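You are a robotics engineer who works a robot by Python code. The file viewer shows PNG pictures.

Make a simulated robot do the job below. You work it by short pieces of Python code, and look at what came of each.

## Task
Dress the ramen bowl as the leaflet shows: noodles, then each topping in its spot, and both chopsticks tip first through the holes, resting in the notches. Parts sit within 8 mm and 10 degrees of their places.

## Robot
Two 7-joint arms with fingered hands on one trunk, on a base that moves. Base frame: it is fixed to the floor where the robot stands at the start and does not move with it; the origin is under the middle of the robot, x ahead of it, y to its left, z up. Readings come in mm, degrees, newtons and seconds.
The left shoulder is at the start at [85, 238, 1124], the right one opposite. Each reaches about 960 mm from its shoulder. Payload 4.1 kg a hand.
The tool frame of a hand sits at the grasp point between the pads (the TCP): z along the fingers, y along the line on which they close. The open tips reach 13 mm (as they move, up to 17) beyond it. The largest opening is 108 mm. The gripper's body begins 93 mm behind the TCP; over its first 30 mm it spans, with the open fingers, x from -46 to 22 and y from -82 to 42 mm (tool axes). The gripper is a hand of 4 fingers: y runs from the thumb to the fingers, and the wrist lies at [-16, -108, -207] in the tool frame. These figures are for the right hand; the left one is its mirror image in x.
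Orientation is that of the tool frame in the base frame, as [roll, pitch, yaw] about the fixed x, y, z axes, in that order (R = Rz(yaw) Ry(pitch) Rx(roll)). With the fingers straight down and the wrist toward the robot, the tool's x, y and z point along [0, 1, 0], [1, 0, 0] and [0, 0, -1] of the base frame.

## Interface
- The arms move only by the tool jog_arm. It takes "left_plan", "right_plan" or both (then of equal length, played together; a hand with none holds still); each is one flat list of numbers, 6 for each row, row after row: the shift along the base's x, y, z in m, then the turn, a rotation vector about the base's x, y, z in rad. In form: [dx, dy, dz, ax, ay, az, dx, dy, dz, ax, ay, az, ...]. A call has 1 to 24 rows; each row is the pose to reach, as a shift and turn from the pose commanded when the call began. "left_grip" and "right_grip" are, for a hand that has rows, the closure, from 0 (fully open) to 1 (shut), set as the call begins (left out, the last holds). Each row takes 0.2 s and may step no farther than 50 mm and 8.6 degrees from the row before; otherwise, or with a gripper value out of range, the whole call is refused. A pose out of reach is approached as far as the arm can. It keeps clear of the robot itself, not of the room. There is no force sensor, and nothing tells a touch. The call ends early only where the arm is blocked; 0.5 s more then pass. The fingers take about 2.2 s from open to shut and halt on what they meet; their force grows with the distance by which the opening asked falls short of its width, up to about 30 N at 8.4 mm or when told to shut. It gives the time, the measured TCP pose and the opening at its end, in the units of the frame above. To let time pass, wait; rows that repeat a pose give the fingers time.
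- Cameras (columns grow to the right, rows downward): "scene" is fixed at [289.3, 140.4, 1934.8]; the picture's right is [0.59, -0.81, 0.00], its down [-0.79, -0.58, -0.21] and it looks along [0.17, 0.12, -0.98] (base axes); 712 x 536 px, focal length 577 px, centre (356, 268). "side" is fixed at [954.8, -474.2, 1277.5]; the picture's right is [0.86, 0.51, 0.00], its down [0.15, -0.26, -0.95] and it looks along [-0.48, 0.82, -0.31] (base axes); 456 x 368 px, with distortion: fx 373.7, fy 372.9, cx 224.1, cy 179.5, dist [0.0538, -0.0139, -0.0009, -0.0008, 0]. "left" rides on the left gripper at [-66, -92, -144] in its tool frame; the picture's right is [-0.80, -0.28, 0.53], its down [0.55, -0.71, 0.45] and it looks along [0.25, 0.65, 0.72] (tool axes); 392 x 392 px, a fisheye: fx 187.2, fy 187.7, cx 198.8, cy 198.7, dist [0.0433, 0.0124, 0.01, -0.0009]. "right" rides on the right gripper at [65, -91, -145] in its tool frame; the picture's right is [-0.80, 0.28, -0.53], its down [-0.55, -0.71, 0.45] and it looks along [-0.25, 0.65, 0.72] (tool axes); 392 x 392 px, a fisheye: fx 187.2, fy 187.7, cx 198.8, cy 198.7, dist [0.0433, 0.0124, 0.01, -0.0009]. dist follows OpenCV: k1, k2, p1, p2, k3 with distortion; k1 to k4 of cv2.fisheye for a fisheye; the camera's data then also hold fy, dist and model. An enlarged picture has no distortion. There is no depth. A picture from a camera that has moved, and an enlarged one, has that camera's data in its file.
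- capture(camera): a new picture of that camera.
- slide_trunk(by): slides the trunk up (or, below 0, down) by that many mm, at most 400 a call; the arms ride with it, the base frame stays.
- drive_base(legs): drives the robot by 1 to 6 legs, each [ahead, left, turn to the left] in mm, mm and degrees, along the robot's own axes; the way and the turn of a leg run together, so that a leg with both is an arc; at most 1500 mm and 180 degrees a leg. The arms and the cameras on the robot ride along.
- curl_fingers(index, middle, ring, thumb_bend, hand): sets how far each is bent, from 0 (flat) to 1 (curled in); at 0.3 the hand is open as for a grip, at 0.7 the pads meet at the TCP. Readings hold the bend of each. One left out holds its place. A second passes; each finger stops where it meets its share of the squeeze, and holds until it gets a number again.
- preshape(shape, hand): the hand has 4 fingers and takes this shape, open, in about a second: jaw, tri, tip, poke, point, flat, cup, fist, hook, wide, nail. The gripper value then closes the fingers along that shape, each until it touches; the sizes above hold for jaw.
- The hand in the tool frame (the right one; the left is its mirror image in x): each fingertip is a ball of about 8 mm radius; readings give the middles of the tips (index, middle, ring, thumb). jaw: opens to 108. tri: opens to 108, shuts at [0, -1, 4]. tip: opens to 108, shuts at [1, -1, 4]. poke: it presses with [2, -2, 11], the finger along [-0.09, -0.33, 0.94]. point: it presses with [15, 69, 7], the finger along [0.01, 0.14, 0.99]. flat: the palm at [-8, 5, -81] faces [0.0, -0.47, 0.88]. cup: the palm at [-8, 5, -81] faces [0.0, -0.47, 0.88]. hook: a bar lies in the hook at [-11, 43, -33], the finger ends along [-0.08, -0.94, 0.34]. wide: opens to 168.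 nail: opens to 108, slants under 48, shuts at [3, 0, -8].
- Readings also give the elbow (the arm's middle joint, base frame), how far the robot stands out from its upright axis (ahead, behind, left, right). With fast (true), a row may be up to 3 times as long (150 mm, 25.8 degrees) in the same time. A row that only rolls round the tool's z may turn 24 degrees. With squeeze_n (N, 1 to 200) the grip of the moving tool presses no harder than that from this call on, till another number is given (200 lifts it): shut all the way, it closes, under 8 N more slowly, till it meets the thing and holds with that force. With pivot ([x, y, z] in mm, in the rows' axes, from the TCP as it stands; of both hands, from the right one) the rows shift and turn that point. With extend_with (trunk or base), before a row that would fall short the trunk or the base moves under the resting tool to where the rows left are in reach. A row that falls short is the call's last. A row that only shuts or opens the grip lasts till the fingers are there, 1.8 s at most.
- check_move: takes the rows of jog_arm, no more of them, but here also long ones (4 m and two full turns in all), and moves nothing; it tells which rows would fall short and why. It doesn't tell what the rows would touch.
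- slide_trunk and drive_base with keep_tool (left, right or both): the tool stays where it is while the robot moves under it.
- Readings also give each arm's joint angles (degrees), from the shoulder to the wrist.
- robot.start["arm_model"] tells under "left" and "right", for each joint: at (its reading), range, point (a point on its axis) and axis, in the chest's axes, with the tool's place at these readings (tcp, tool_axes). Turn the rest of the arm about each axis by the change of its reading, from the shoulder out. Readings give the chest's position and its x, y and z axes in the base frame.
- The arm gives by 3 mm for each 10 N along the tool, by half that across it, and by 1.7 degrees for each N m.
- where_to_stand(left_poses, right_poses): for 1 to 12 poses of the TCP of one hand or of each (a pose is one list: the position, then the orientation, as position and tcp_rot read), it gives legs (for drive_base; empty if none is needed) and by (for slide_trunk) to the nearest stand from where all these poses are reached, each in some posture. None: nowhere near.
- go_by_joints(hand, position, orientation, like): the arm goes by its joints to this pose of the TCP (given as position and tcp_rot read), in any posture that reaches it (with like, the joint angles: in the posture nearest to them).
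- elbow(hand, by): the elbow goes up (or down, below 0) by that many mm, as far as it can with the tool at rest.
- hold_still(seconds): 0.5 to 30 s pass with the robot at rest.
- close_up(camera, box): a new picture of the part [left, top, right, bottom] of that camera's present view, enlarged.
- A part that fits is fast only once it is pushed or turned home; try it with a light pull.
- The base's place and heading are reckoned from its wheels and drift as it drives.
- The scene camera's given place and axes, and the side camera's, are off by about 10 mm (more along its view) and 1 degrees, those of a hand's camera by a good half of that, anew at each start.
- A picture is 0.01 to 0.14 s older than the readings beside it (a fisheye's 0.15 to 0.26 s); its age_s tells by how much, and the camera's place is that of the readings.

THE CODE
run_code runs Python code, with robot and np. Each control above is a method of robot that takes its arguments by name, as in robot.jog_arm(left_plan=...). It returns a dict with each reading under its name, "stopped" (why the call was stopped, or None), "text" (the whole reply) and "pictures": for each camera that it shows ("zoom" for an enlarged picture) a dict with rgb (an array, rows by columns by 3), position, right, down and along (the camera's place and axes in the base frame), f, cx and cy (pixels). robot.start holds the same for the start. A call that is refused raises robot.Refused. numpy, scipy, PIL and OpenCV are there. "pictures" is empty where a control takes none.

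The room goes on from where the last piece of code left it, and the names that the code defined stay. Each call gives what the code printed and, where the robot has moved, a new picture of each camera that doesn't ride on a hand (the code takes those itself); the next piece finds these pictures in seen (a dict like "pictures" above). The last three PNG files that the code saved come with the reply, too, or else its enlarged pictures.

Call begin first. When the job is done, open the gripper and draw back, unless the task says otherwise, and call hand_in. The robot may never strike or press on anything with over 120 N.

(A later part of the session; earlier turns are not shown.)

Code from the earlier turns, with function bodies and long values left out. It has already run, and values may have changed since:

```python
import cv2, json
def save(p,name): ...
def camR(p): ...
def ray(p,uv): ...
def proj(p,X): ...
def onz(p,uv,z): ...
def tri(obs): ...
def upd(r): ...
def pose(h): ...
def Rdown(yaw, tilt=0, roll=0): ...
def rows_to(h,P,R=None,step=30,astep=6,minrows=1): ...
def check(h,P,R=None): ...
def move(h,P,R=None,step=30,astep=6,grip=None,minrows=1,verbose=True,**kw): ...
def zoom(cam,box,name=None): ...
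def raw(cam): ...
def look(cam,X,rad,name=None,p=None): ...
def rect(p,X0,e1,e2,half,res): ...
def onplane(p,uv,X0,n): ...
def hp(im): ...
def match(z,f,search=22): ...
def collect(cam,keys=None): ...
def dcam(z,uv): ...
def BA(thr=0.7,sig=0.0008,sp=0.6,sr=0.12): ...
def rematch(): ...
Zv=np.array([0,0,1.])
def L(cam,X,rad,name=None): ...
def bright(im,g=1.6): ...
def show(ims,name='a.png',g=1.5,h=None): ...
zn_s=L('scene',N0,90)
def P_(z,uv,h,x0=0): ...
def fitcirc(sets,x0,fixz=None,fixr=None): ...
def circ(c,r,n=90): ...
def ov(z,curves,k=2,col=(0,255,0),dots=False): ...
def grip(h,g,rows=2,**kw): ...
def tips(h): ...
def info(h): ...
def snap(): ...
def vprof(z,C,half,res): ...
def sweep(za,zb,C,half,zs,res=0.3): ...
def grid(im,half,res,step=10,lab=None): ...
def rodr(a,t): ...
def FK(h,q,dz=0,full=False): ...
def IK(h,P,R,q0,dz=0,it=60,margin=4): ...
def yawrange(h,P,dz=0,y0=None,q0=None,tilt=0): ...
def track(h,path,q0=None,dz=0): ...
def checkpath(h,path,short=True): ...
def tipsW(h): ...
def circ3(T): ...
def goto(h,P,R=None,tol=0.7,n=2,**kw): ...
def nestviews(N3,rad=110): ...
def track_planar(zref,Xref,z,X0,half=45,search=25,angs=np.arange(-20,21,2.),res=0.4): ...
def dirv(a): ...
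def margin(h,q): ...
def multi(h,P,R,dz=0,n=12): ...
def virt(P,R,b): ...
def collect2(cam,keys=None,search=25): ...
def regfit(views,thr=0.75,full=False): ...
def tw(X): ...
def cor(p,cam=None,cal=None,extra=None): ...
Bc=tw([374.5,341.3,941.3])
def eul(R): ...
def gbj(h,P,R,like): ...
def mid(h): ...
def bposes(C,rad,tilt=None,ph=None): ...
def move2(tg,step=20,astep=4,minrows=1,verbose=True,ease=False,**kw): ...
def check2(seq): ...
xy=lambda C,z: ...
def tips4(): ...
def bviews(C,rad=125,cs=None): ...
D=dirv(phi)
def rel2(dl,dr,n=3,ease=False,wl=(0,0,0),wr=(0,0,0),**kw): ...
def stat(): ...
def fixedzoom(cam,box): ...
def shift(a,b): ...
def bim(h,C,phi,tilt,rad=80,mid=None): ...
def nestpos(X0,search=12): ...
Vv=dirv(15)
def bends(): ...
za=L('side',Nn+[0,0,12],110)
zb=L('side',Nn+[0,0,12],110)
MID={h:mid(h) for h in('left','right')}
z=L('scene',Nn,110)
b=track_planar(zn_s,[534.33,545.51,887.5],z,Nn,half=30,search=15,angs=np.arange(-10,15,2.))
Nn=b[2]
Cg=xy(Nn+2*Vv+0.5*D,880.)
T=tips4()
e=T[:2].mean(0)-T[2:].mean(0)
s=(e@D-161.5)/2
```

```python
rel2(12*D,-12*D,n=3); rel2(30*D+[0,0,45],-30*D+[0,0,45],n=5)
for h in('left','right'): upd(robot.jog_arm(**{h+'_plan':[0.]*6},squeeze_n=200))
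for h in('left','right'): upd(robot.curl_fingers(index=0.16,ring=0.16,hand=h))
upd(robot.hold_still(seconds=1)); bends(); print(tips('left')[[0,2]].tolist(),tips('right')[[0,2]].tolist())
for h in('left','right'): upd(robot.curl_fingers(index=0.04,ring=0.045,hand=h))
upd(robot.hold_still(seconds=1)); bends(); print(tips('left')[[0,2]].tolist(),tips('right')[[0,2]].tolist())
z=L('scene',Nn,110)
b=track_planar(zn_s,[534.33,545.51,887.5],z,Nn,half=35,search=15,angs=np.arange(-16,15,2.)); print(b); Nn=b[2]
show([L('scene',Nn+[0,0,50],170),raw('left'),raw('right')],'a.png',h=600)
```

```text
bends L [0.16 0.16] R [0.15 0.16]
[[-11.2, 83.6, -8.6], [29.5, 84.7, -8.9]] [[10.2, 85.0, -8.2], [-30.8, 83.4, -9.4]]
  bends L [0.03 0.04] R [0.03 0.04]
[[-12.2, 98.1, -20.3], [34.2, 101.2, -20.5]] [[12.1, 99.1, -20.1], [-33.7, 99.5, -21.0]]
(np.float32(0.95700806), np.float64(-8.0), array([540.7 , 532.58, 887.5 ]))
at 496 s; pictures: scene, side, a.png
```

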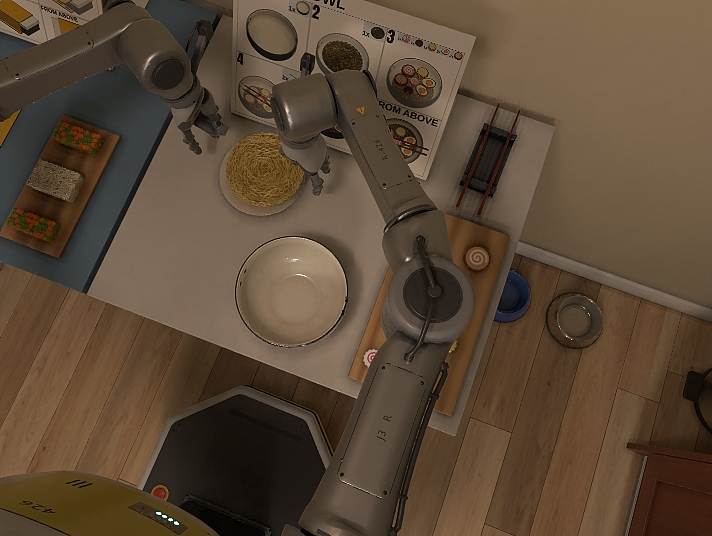

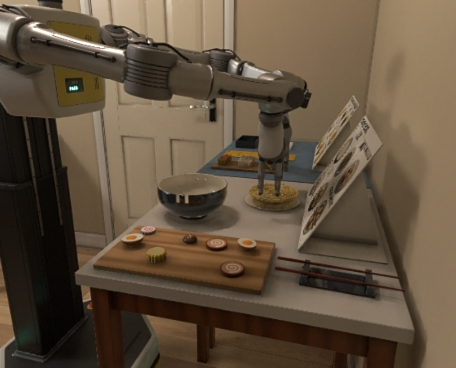

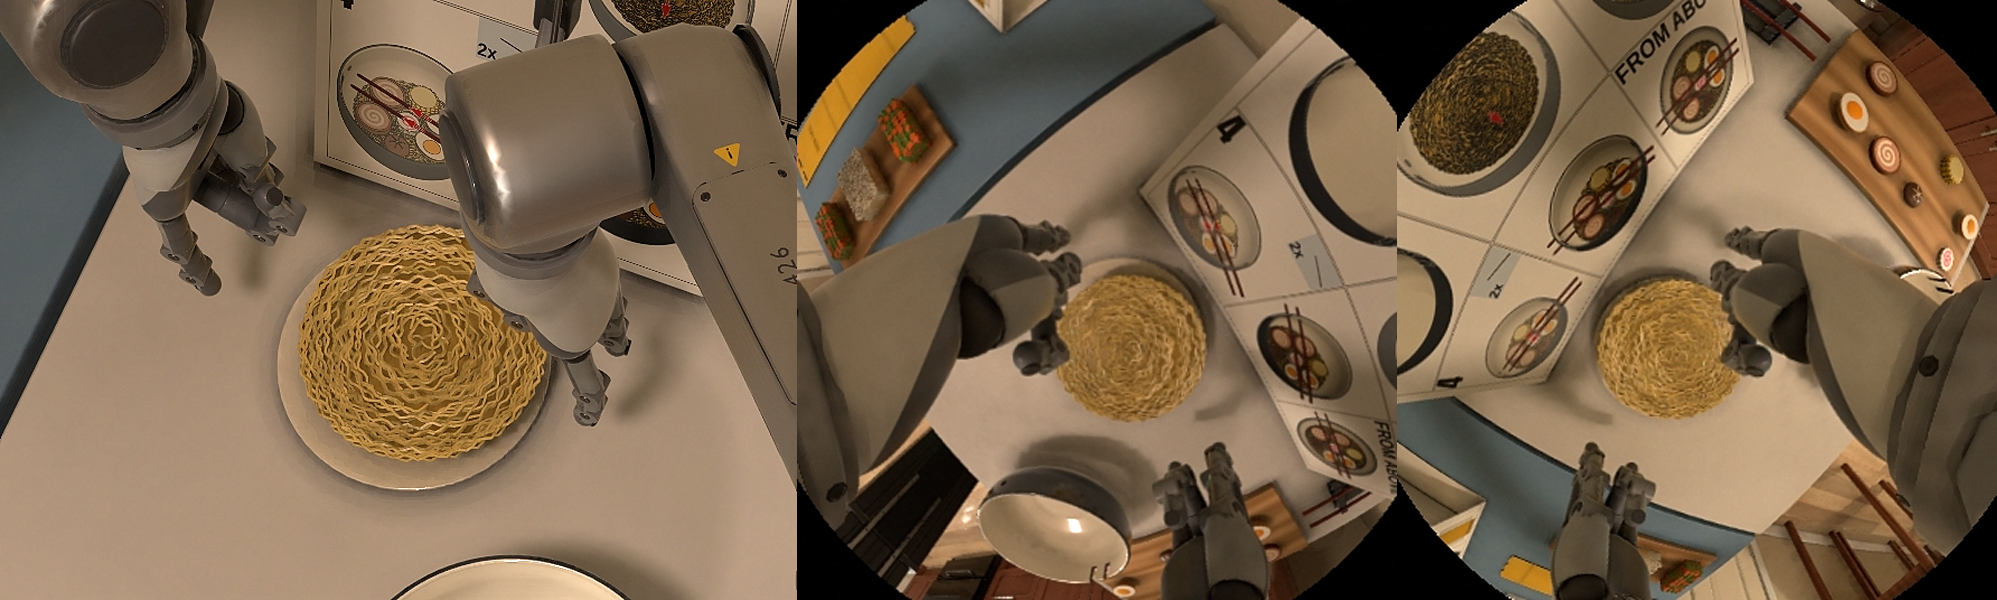

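```python
MID={'left':np.array([11.,99.5,-20.5]),'right':np.array([-11.,99.5,-20.5])}
Cg=xy(Nn+2*Vv+0.5*D,880.)
move2(bposes(Cg,100),step=10); move2(bposes(Cg,87),step=4); move2(bposes(Cg,84),step=3); stat()
T=tips4(); e=T[:2].mean(0)-T[2:].mean(0); s=(e@D-158)/2
rel2(-s*D,s*D,n=4,squeeze_n=18); stat(); bends()
upd(robot.curl_fingers(index=0.14,ring=0.14,hand='left')); stat(); bends()
upd(robot.curl_fingers(index=0.14,ring=0.14,hand='right')); upd(robot.hold_still(seconds=1)); stat(); bends()
rel2([0,0,12],[0,0,12],n=6); stat()
upd(robot.hold_still(seconds=6)); stat(); bends(); print(tips('left')[[0,2]].tolist(),tips('right')[[0,2]].tolist())
bviews(Nn+[0,0,12])
```

```text
left err [ 0.88 -1.8   0.64] rot [ 0.08 -0.29  0.  ] J [ 67.  42. -72.  63. -90.  72. -58.]
right err [ 1.37 -0.56  1.14] rot [0.1  0.03 0.  ] J [ 75.  17. -75.  46. -91.  72. -50.]
left err [-1.39 -0.14 -0.66] rot [ 0.16  0.56 -0.2 ] J [ 67.  41. -72.  62. -90.  72. -58.]
right err [-2.27  0.69  1.64] rot [0.1  0.03 0.1 ] J [ 76.  15. -75.  44. -91.  72. -50.]
left err [ 0.14  1.26 -1.16] rot [ 0.03 -0.1  -0.1 ] J [ 67.  41. -72.  62. -90.  72. -57.]
right err [ 0.81 -1.81 -0.66] rot [0.1  0.03 0.  ] J [ 76.  15. -75.  43. -91.  71. -50.]
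sep 171.7 lat -0.0 dz -0.5 mid [543.32 533.16 878.89] tipsY L [ 98.1 101.2] R [100.4  99.5] tilt [46.5, 46.6]
sep 160.1 lat -1.2 dz 0.5 mid [543.17 536.   878.97] tipsY L [101.3 101.2] R [100.4  99.5] tilt [46.5, 46.6]
  bends L [0.02 0.04] R [0.03 0.04]
sep 153.4 lat -2.4 dz 0.4 mid [546.52 528.9  880.4 ] tipsY L [89.9 92.2] R [101.1  98.9] tilt [45.9, 45.8]
  bends L [0.1 0.1] R [0.02 0.04]
sep 153.9 lat -2.1 dz -1.1 mid [546.13 531.16 879.6 ] tipsY L [91.2 93.4] R [99.3 98. ] tilt [45.9, 45.7]
  bends L [0.1 0.1] R [0.03 0.06]
sep 154.3 lat -4.2 dz 0.6 mid [545.75 529.26 890.93] tipsY L [90.9 93.4] R [99.2 99. ] tilt [45.9, 45.7]
sep 153.7 lat -5.5 dz 0.4 mid [545.72 529.36 891.09] tipsY L [91.  92.7] R [99.6 98. ] tilt [45.9, 45.7]
  bends L [0.09 0.09] R [0.04 0.06]
[[-13.9, 91.0, -12.3], [30.3, 92.7, -14.3]] [[11.0, 99.6, -20.9], [-32.4, 98.0, -18.3]]
[[550.17 608.73 891.23  76.74]
 [506.79 599.9  891.33  75.38]
 [584.31 458.58 891.19  85.89]
 [541.61 450.22 890.6   82.36]]
at 513 s; pictures: scene, side, a.png, b.png
```

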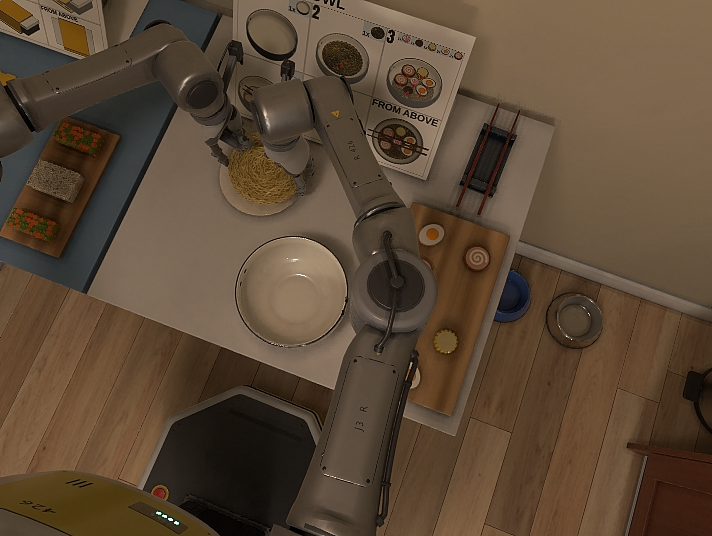

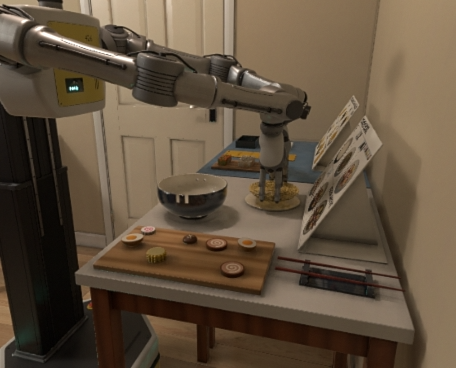

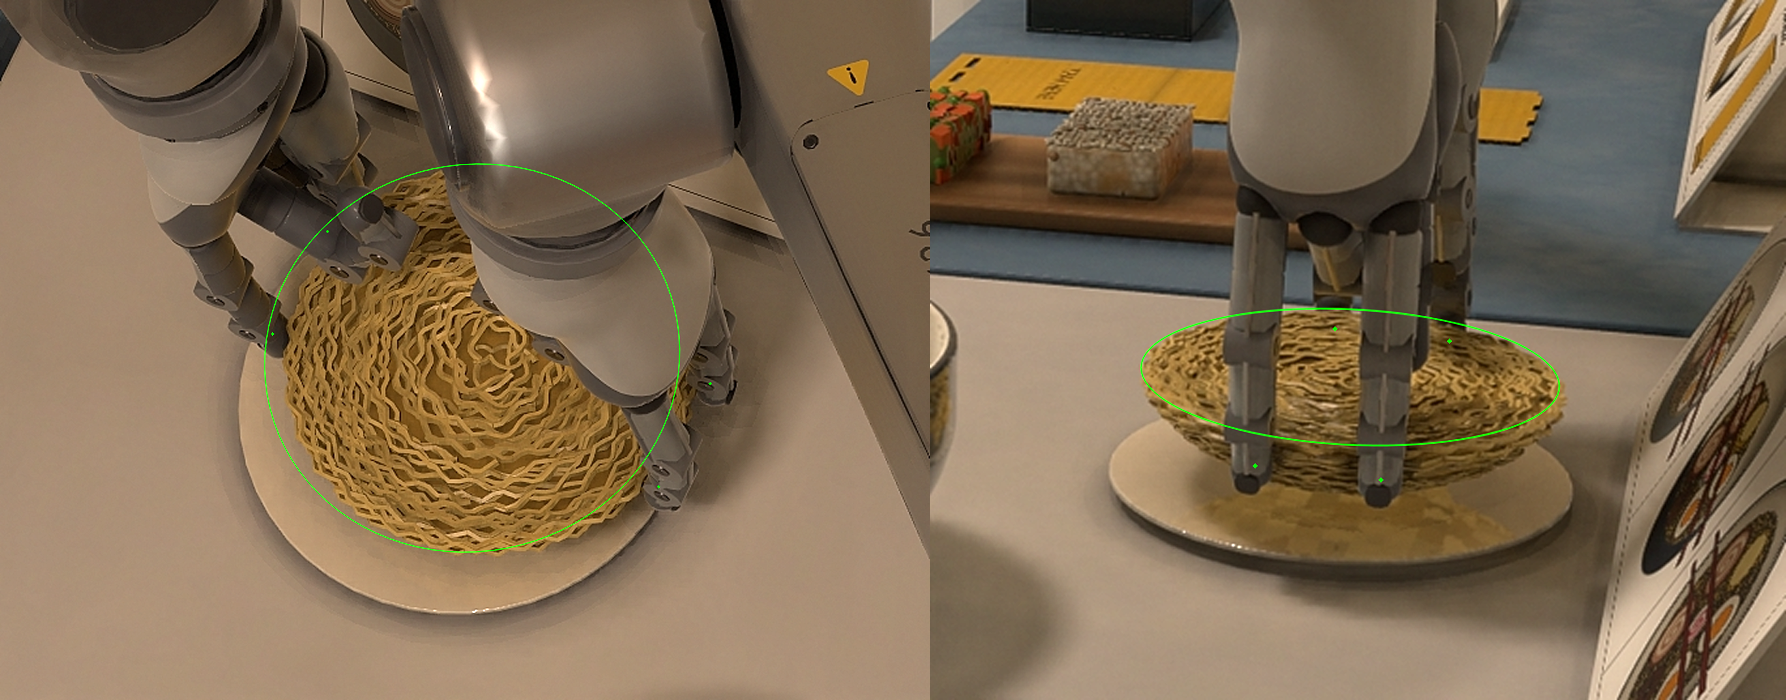

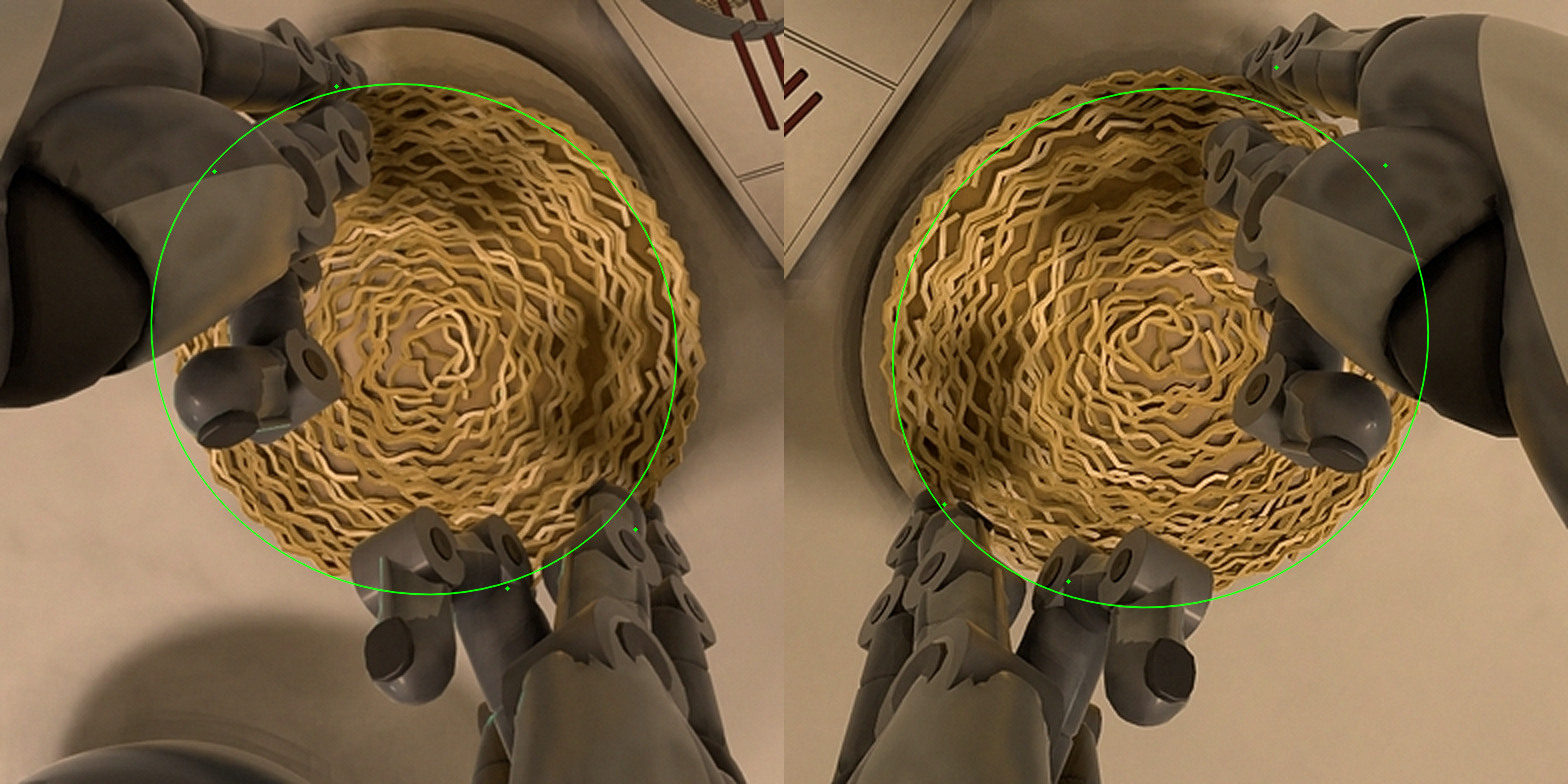

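```python
rel2(-2.5*Vv,0.5*Vv,n=3); stat()
dd=(xy(Bc,0)-xy(Nn,0)); dd/=np.linalg.norm(dd)
rel2(25*dd+[0,0,5],25*dd+[0,0,5],n=3); stat(); bends()
rel2(-25*dd-[0,0,5],-25*dd-[0,0,5],n=3); stat(); bends()
upd(robot.hold_still(seconds=10)); stat(); bends(); print(tips('left')[[0,2]].tolist(),tips('right')[[0,2]].tolist())
T=tips4(); Cn=T.mean(0)+[0,0,7]
bviews(Cn)
```

```text
sep 153.1 lat -1.7 dz -1.7 mid [545.39 530.37 891.46] tipsY L [91.9 92.7] R [99.6 98. ] tilt [45.9, 45.7]
sep 154.1 lat -5.1 dz 2.4 mid [529.22 511.5  897.07] tipsY L [91.7 93.4] R [99.6 98. ] tilt [45.7, 45.7]
  bends L [0.09 0.1 ] R [0.04 0.06]
sep 152.3 lat -5.4 dz 1.1 mid [545.09 530.26 890.82] tipsY L [91.2 94. ] R [98.9 98. ] tilt [46.1, 45.8]
  bends L [0.1  0.09] R [0.04 0.06]
sep 152.6 lat -5.1 dz 1.3 mid [545.23 530.94 891.51] tipsY L [91.3 94. ] R [98.9 96.7] tilt [45.9, 45.8]
  bends L [0.11 0.09] R [0.03 0.07]
[[-14.8, 91.3, -13.8], [29.3, 94.0, -14.1]] [[10.3, 98.9, -20.4], [-32.9, 96.7, -18.8]]
[[549.52 609.98 893.04  79.16]
 [506.36 600.67 891.31  79.82]
 [583.72 460.89 890.62  79.93]
 [541.31 452.23 891.08  78.81]]
at 526 s; pictures: scene, side, a.png, b.png
```

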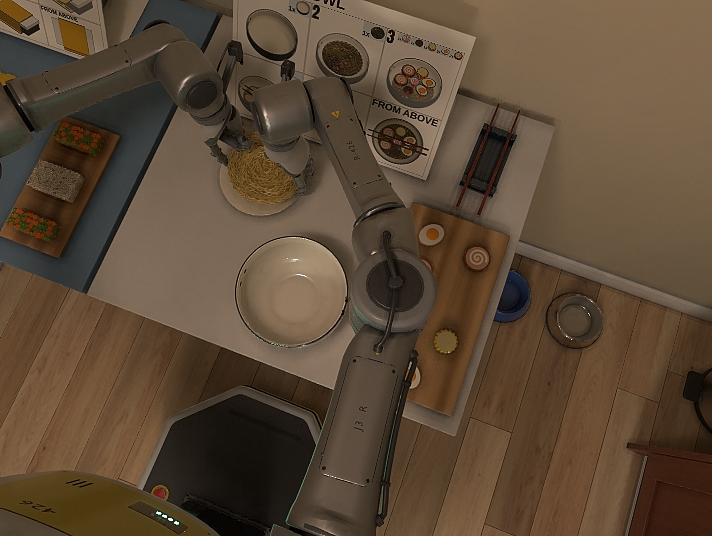

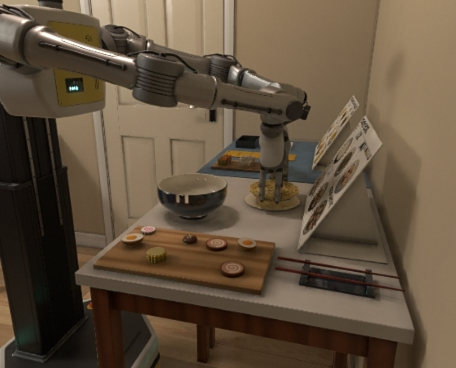

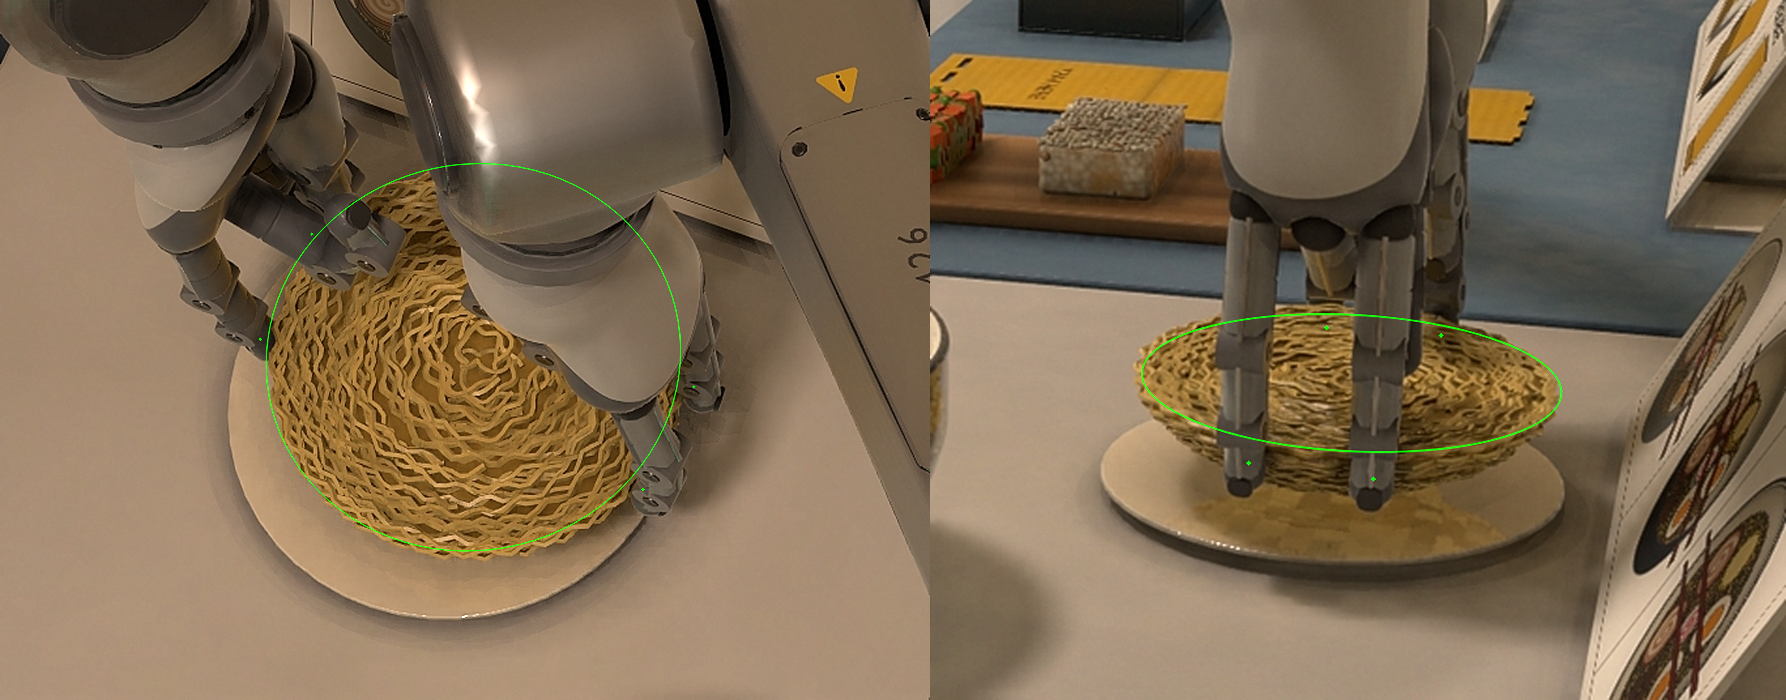

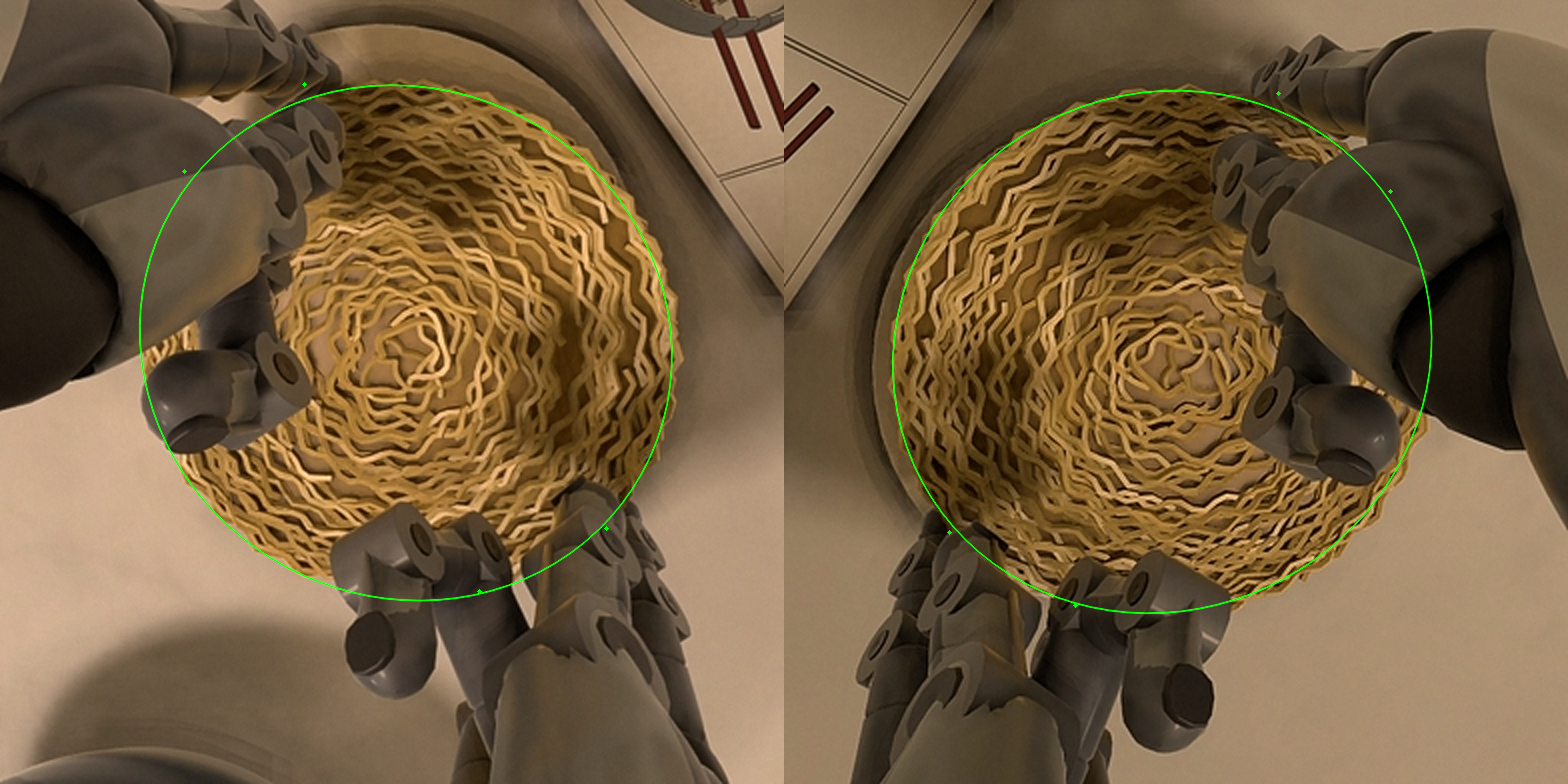

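```python
rel2([0,0,83],[0,0,83],n=12,ease=True); stat(); bends()
T=tips4(); e=T[:2].mean(0)-T[2:].mean(0)
if 148<e@D<158 and abs(e@np.cross(Zv,D))<10:
    d2=xy(Bc,0)-xy(T.mean(0),0)
    rel2(d2,d2,n=22,ease=True); stat(); bends()
T=tips4(); Cn=T.mean(0)+[0,0,9]
bviews(Cn,rad=140,cs=[circ(Cn,75),circ(Bc,95)])
```

```text
sep 153.1 lat -5.6 dz 0.9 mid [545.18 530.53 975.55] tipsY L [90.8 93.9] R [98.9 96.7] tilt [46.0, 45.7]
  bends L [0.13 0.09] R [0.03 0.07]
sep 151.6 lat -5.1 dz 1.3 mid [376.07 337.34 977.92] tipsY L [88.1 93.3] R [98.  95.9] tilt [45.9, 45.8]
  bends L [0.15 0.1 ] R [0.04 0.08]
[[379.64 415.4  980.94  78.14]
 [338.19 407.07 976.15  79.36]
 [414.49 267.72 977.13  79.52]
 [371.95 259.17 977.45  78.28]]
at 533 s; pictures: scene, side, a.png, b.png
```

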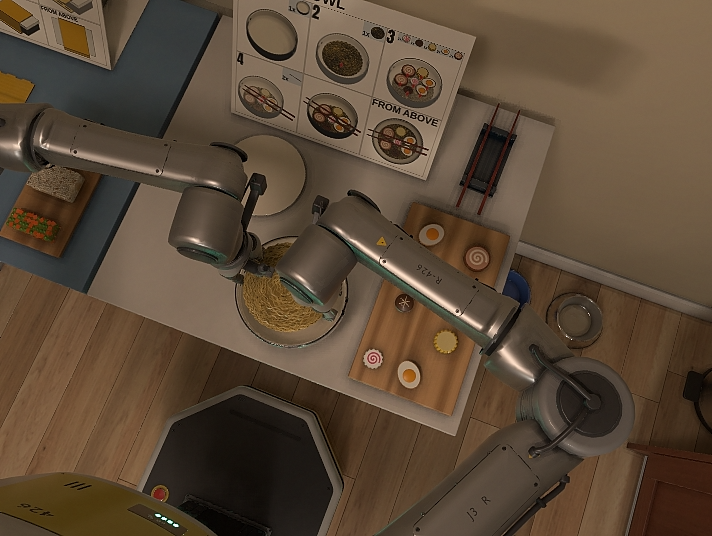

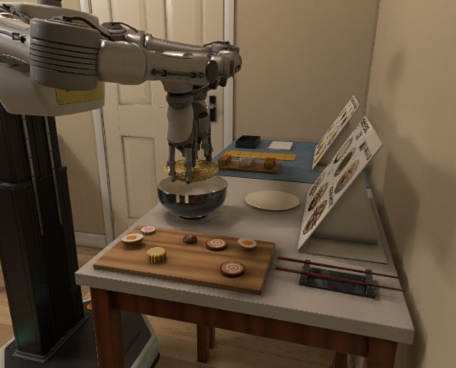

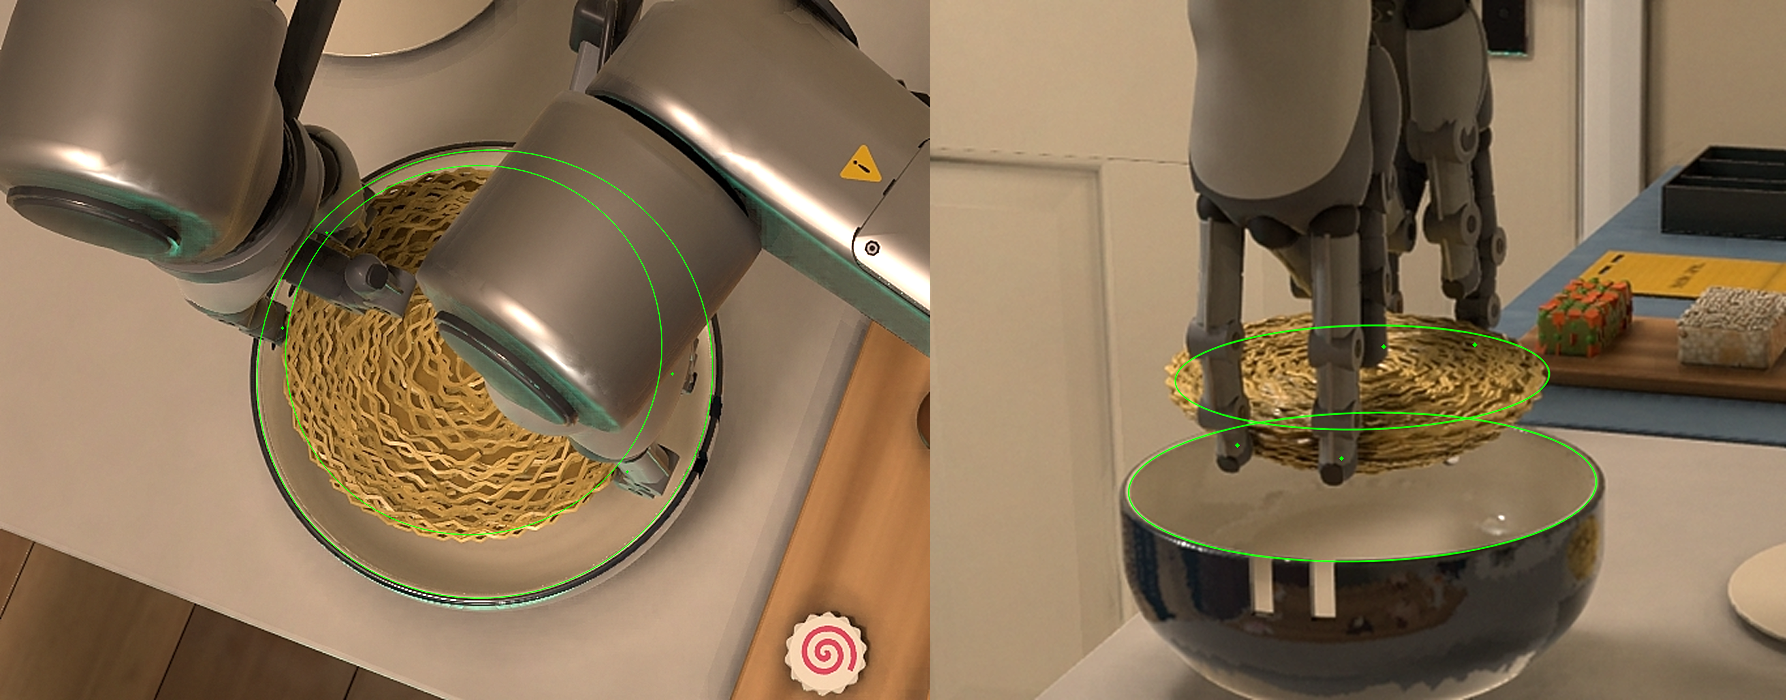

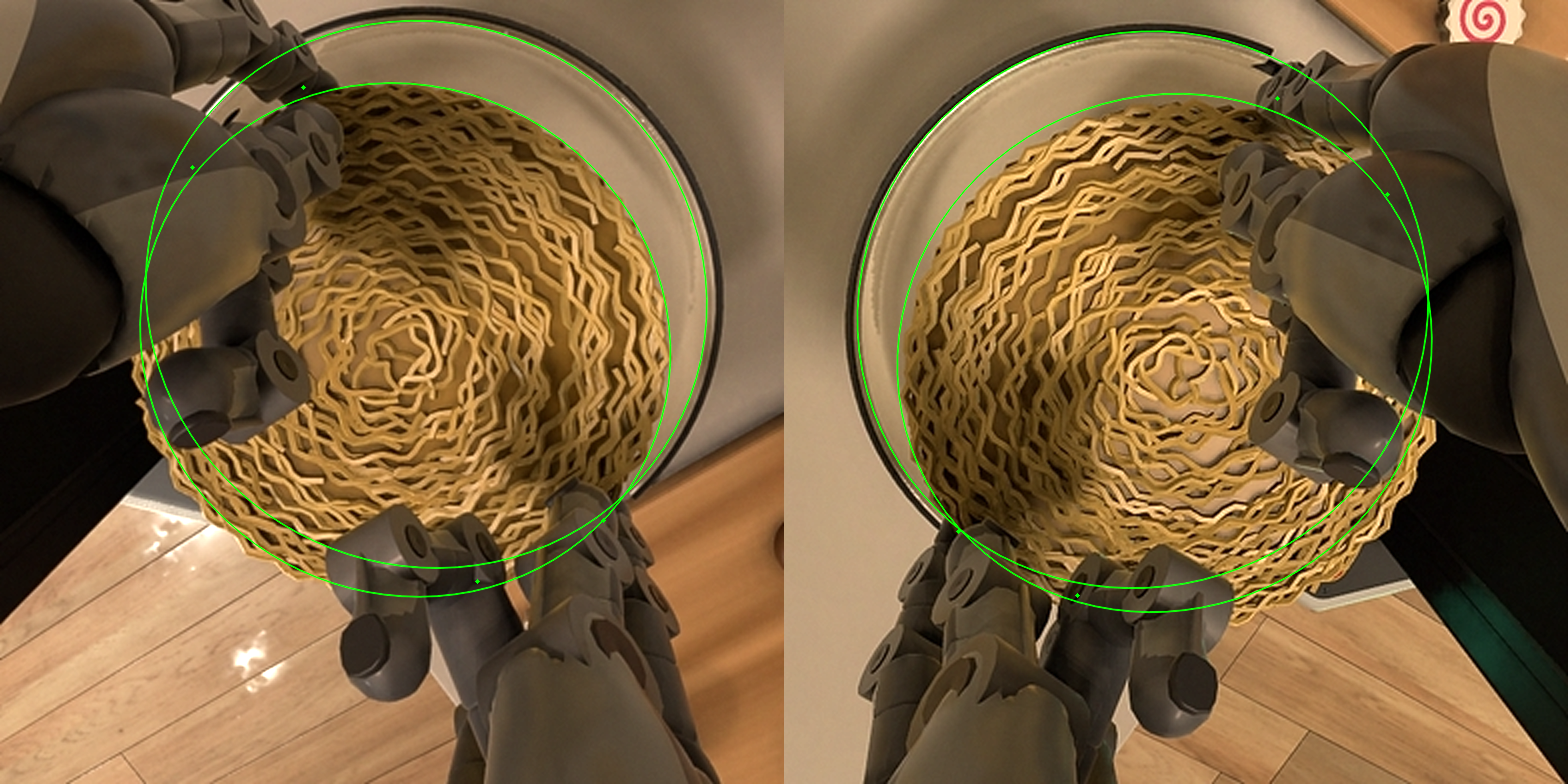

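```python
d2=2*Vv-2*D
rel2(d2+[0,0,-25],d2+[0,0,-25],n=6,ease=True); stat(); bends()
rel2([0,0,-25],[0,0,-25],n=8,ease=True); stat(); bends()
T=tips4(); Cn=T.mean(0)+[0,0,9]
bviews(Cn,rad=125,cs=[circ(Cn,75),circ(Bc,95)])
```

```text
sep 149.1 lat -2.6 dz 1.9 mid [377.02 334.42 952.11] tipsY L [88.1 92.2] R [98.2 94.9] tilt [45.9, 45.8]
  bends L [0.14 0.11] R [0.04 0.08]
sep 150.8 lat -3.1 dz 0.1 mid [377.74 335.12 928.25] tipsY L [88.1 93.3] R [98.2 94.8] tilt [45.6, 45.2]
  bends L [0.14 0.1 ] R [0.04 0.08]
[[381.15 412.59 930.64  77.55]
 [338.32 404.07 925.93  79.42]
 [416.65 265.57 927.63  79.69]
 [374.82 258.24 928.78  76.93]]
at 537 s; pictures: scene, side, a.png, b.png
```

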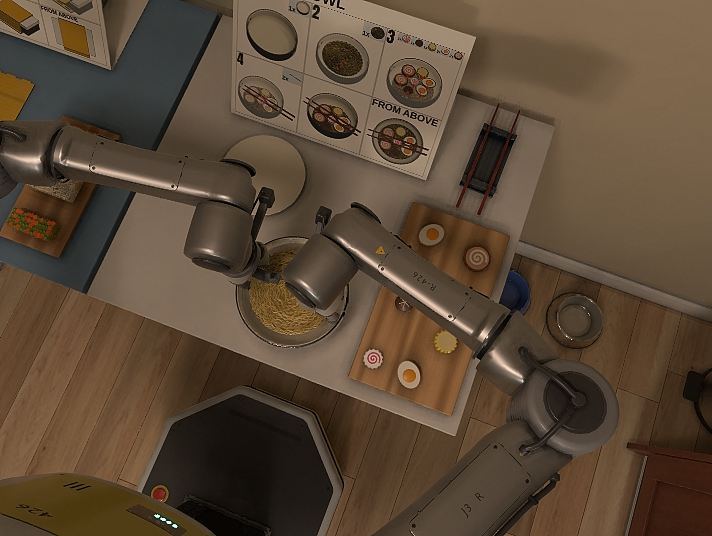

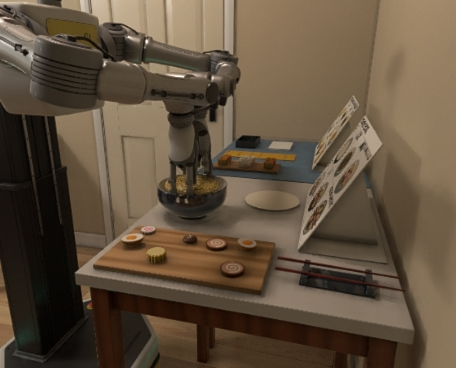

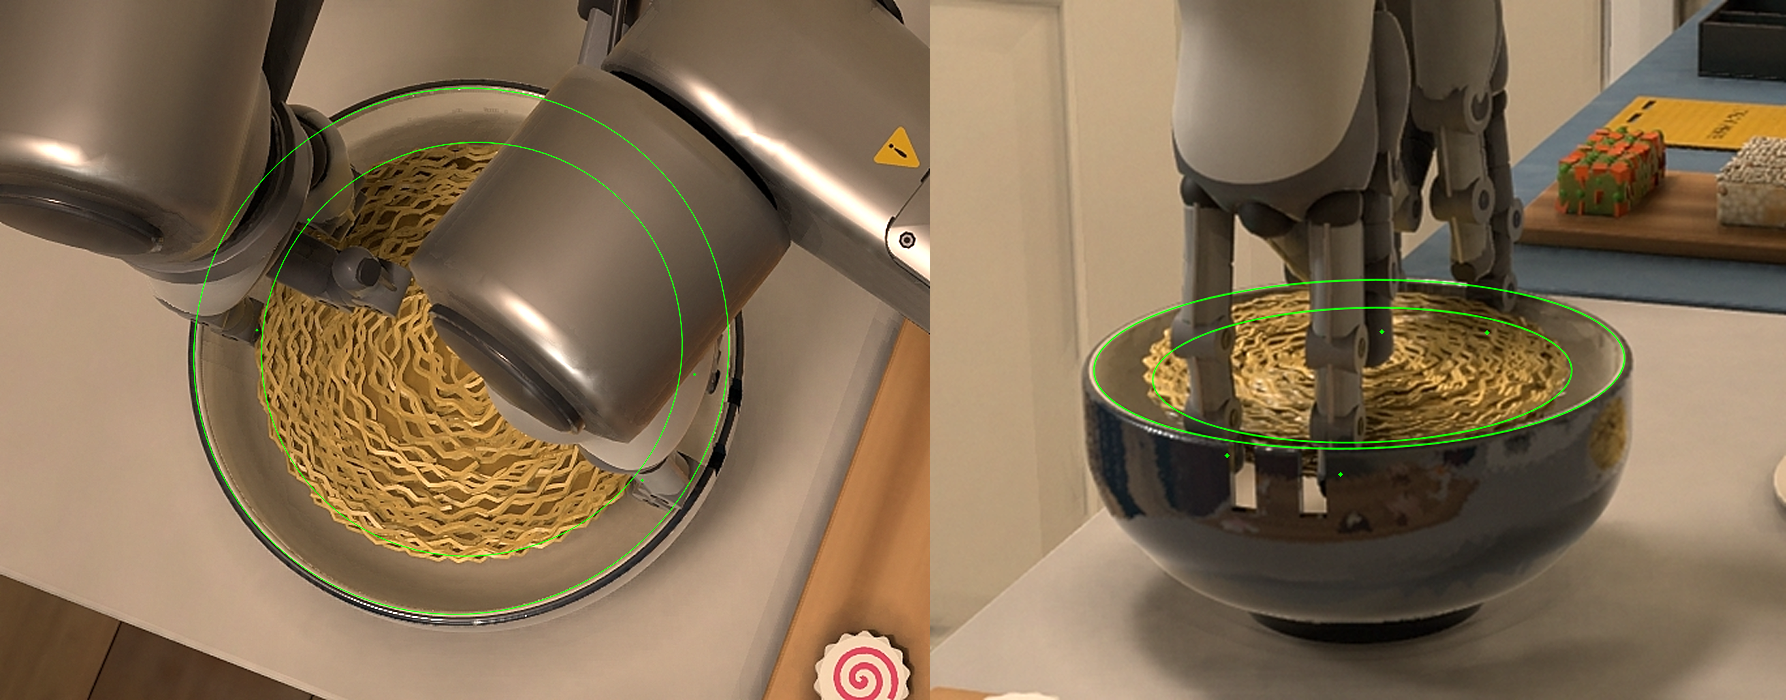

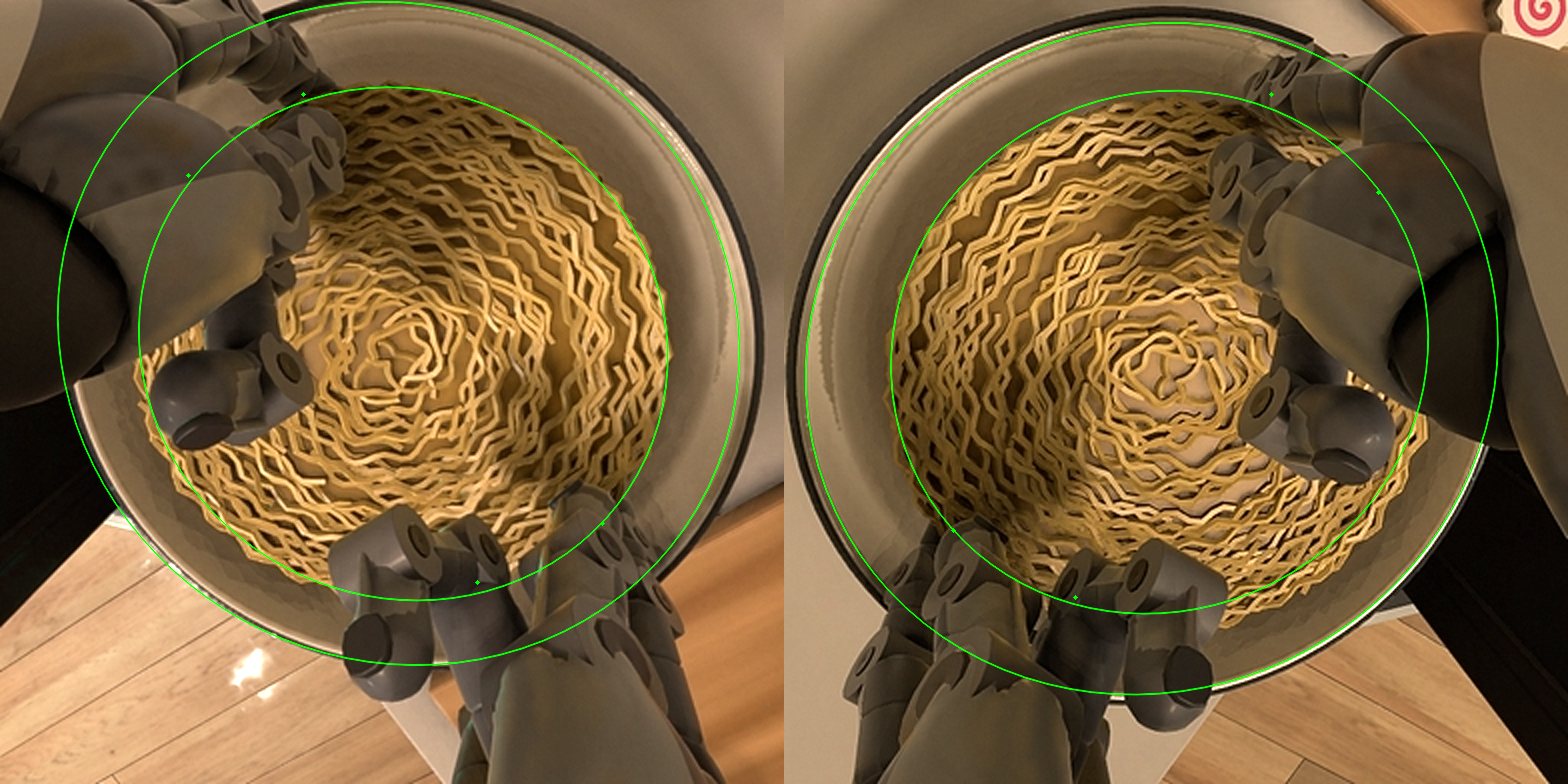

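```python
boxB=[150,165,235,228]
def bowlshift(ref):
    z=zoom('side',boxB); A=hp(ref['rgb']);B=hp(z['rgb']); out=[]
    for (y0,y1,x0,x1) in((200,320,30,130),(200,320,330,430)):
        c=cv2.matchTemplate(B[y0-20:y1+20,x0-20:x1+20],A[y0:y1,x0:x1],cv2.TM_CCOEFF_NORMED); iy,ix=np.unravel_index(np.argmax(c),c.shape); out.append((int(ix-20),int(iy-20)))
    return out
refB=zoom('side',boxB)
for i in range(5):
    rel2([0,0,-5],[0,0,-5],n=3); stat(); bends(); s=bowlshift(refB); print('  bowl px',s)
    if max(abs(v) for p_ in s for v in p_)>5: break
T=tips4(); Cn=T.mean(0)+[0,0,11]
bviews(Cn,rad=125,cs=[circ(Cn,75),circ(Bc,95)])
```

```text
sep 149.4 lat -3.7 dz 2.0 mid [377.67 335.47 923.9 ] tipsY L [88.1 93.3] R [98.  95.3] tilt [45.2, 45.3]
  bends L [0.14 0.1 ] R [0.04 0.08]
  bowl px [(0, 0), (0, 1)]
sep 151.0 lat -0.7 dz 4.0 mid [377.76 335.15 920.99] tipsY L [89.4 93. ] R [98.  96.4] tilt [44.9, 45.0]
  bends L [0.14 0.1 ] R [0.04 0.08]
  bowl px [(0, 0), (0, 1)]
sep 148.9 lat -2.6 dz 2.2 mid [377.96 334.79 913.93] tipsY L [90.3 93.5] R [99.2 96.6] tilt [44.7, 44.9]
  bends L [0.13 0.1 ] R [0.03 0.07]
  bowl px [(0, 0), (0, 1)]
sep 150.0 lat -0.2 dz 6.9 mid [378.58 333.66 909.75] tipsY L [90.  93.7] R [99.2 99.2] tilt [44.6, 45.2]
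  bends L [0.13 0.09] R [0.04 0.06]
  bowl px [(0, 0), (0, 1)]
sep 150.6 lat 1.4 dz 2.8 mid [378.67 334.53 904.41] tipsY L [90.8 93.1] R [98.6 99. ] tilt [44.7, 45.4]
  bends L [0.12 0.1 ] R [0.03 0.05]
  bowl px [(0, 0), (0, 1)]
[[379.31 412.71 907.68  78.18]
 [337.72 401.51 903.98  78.5 ]
 [419.25 267.39 903.3   78.46]
 [378.38 256.52 902.66  78.02]]
at 543 s; pictures: scene, side, a.png, b.png
```

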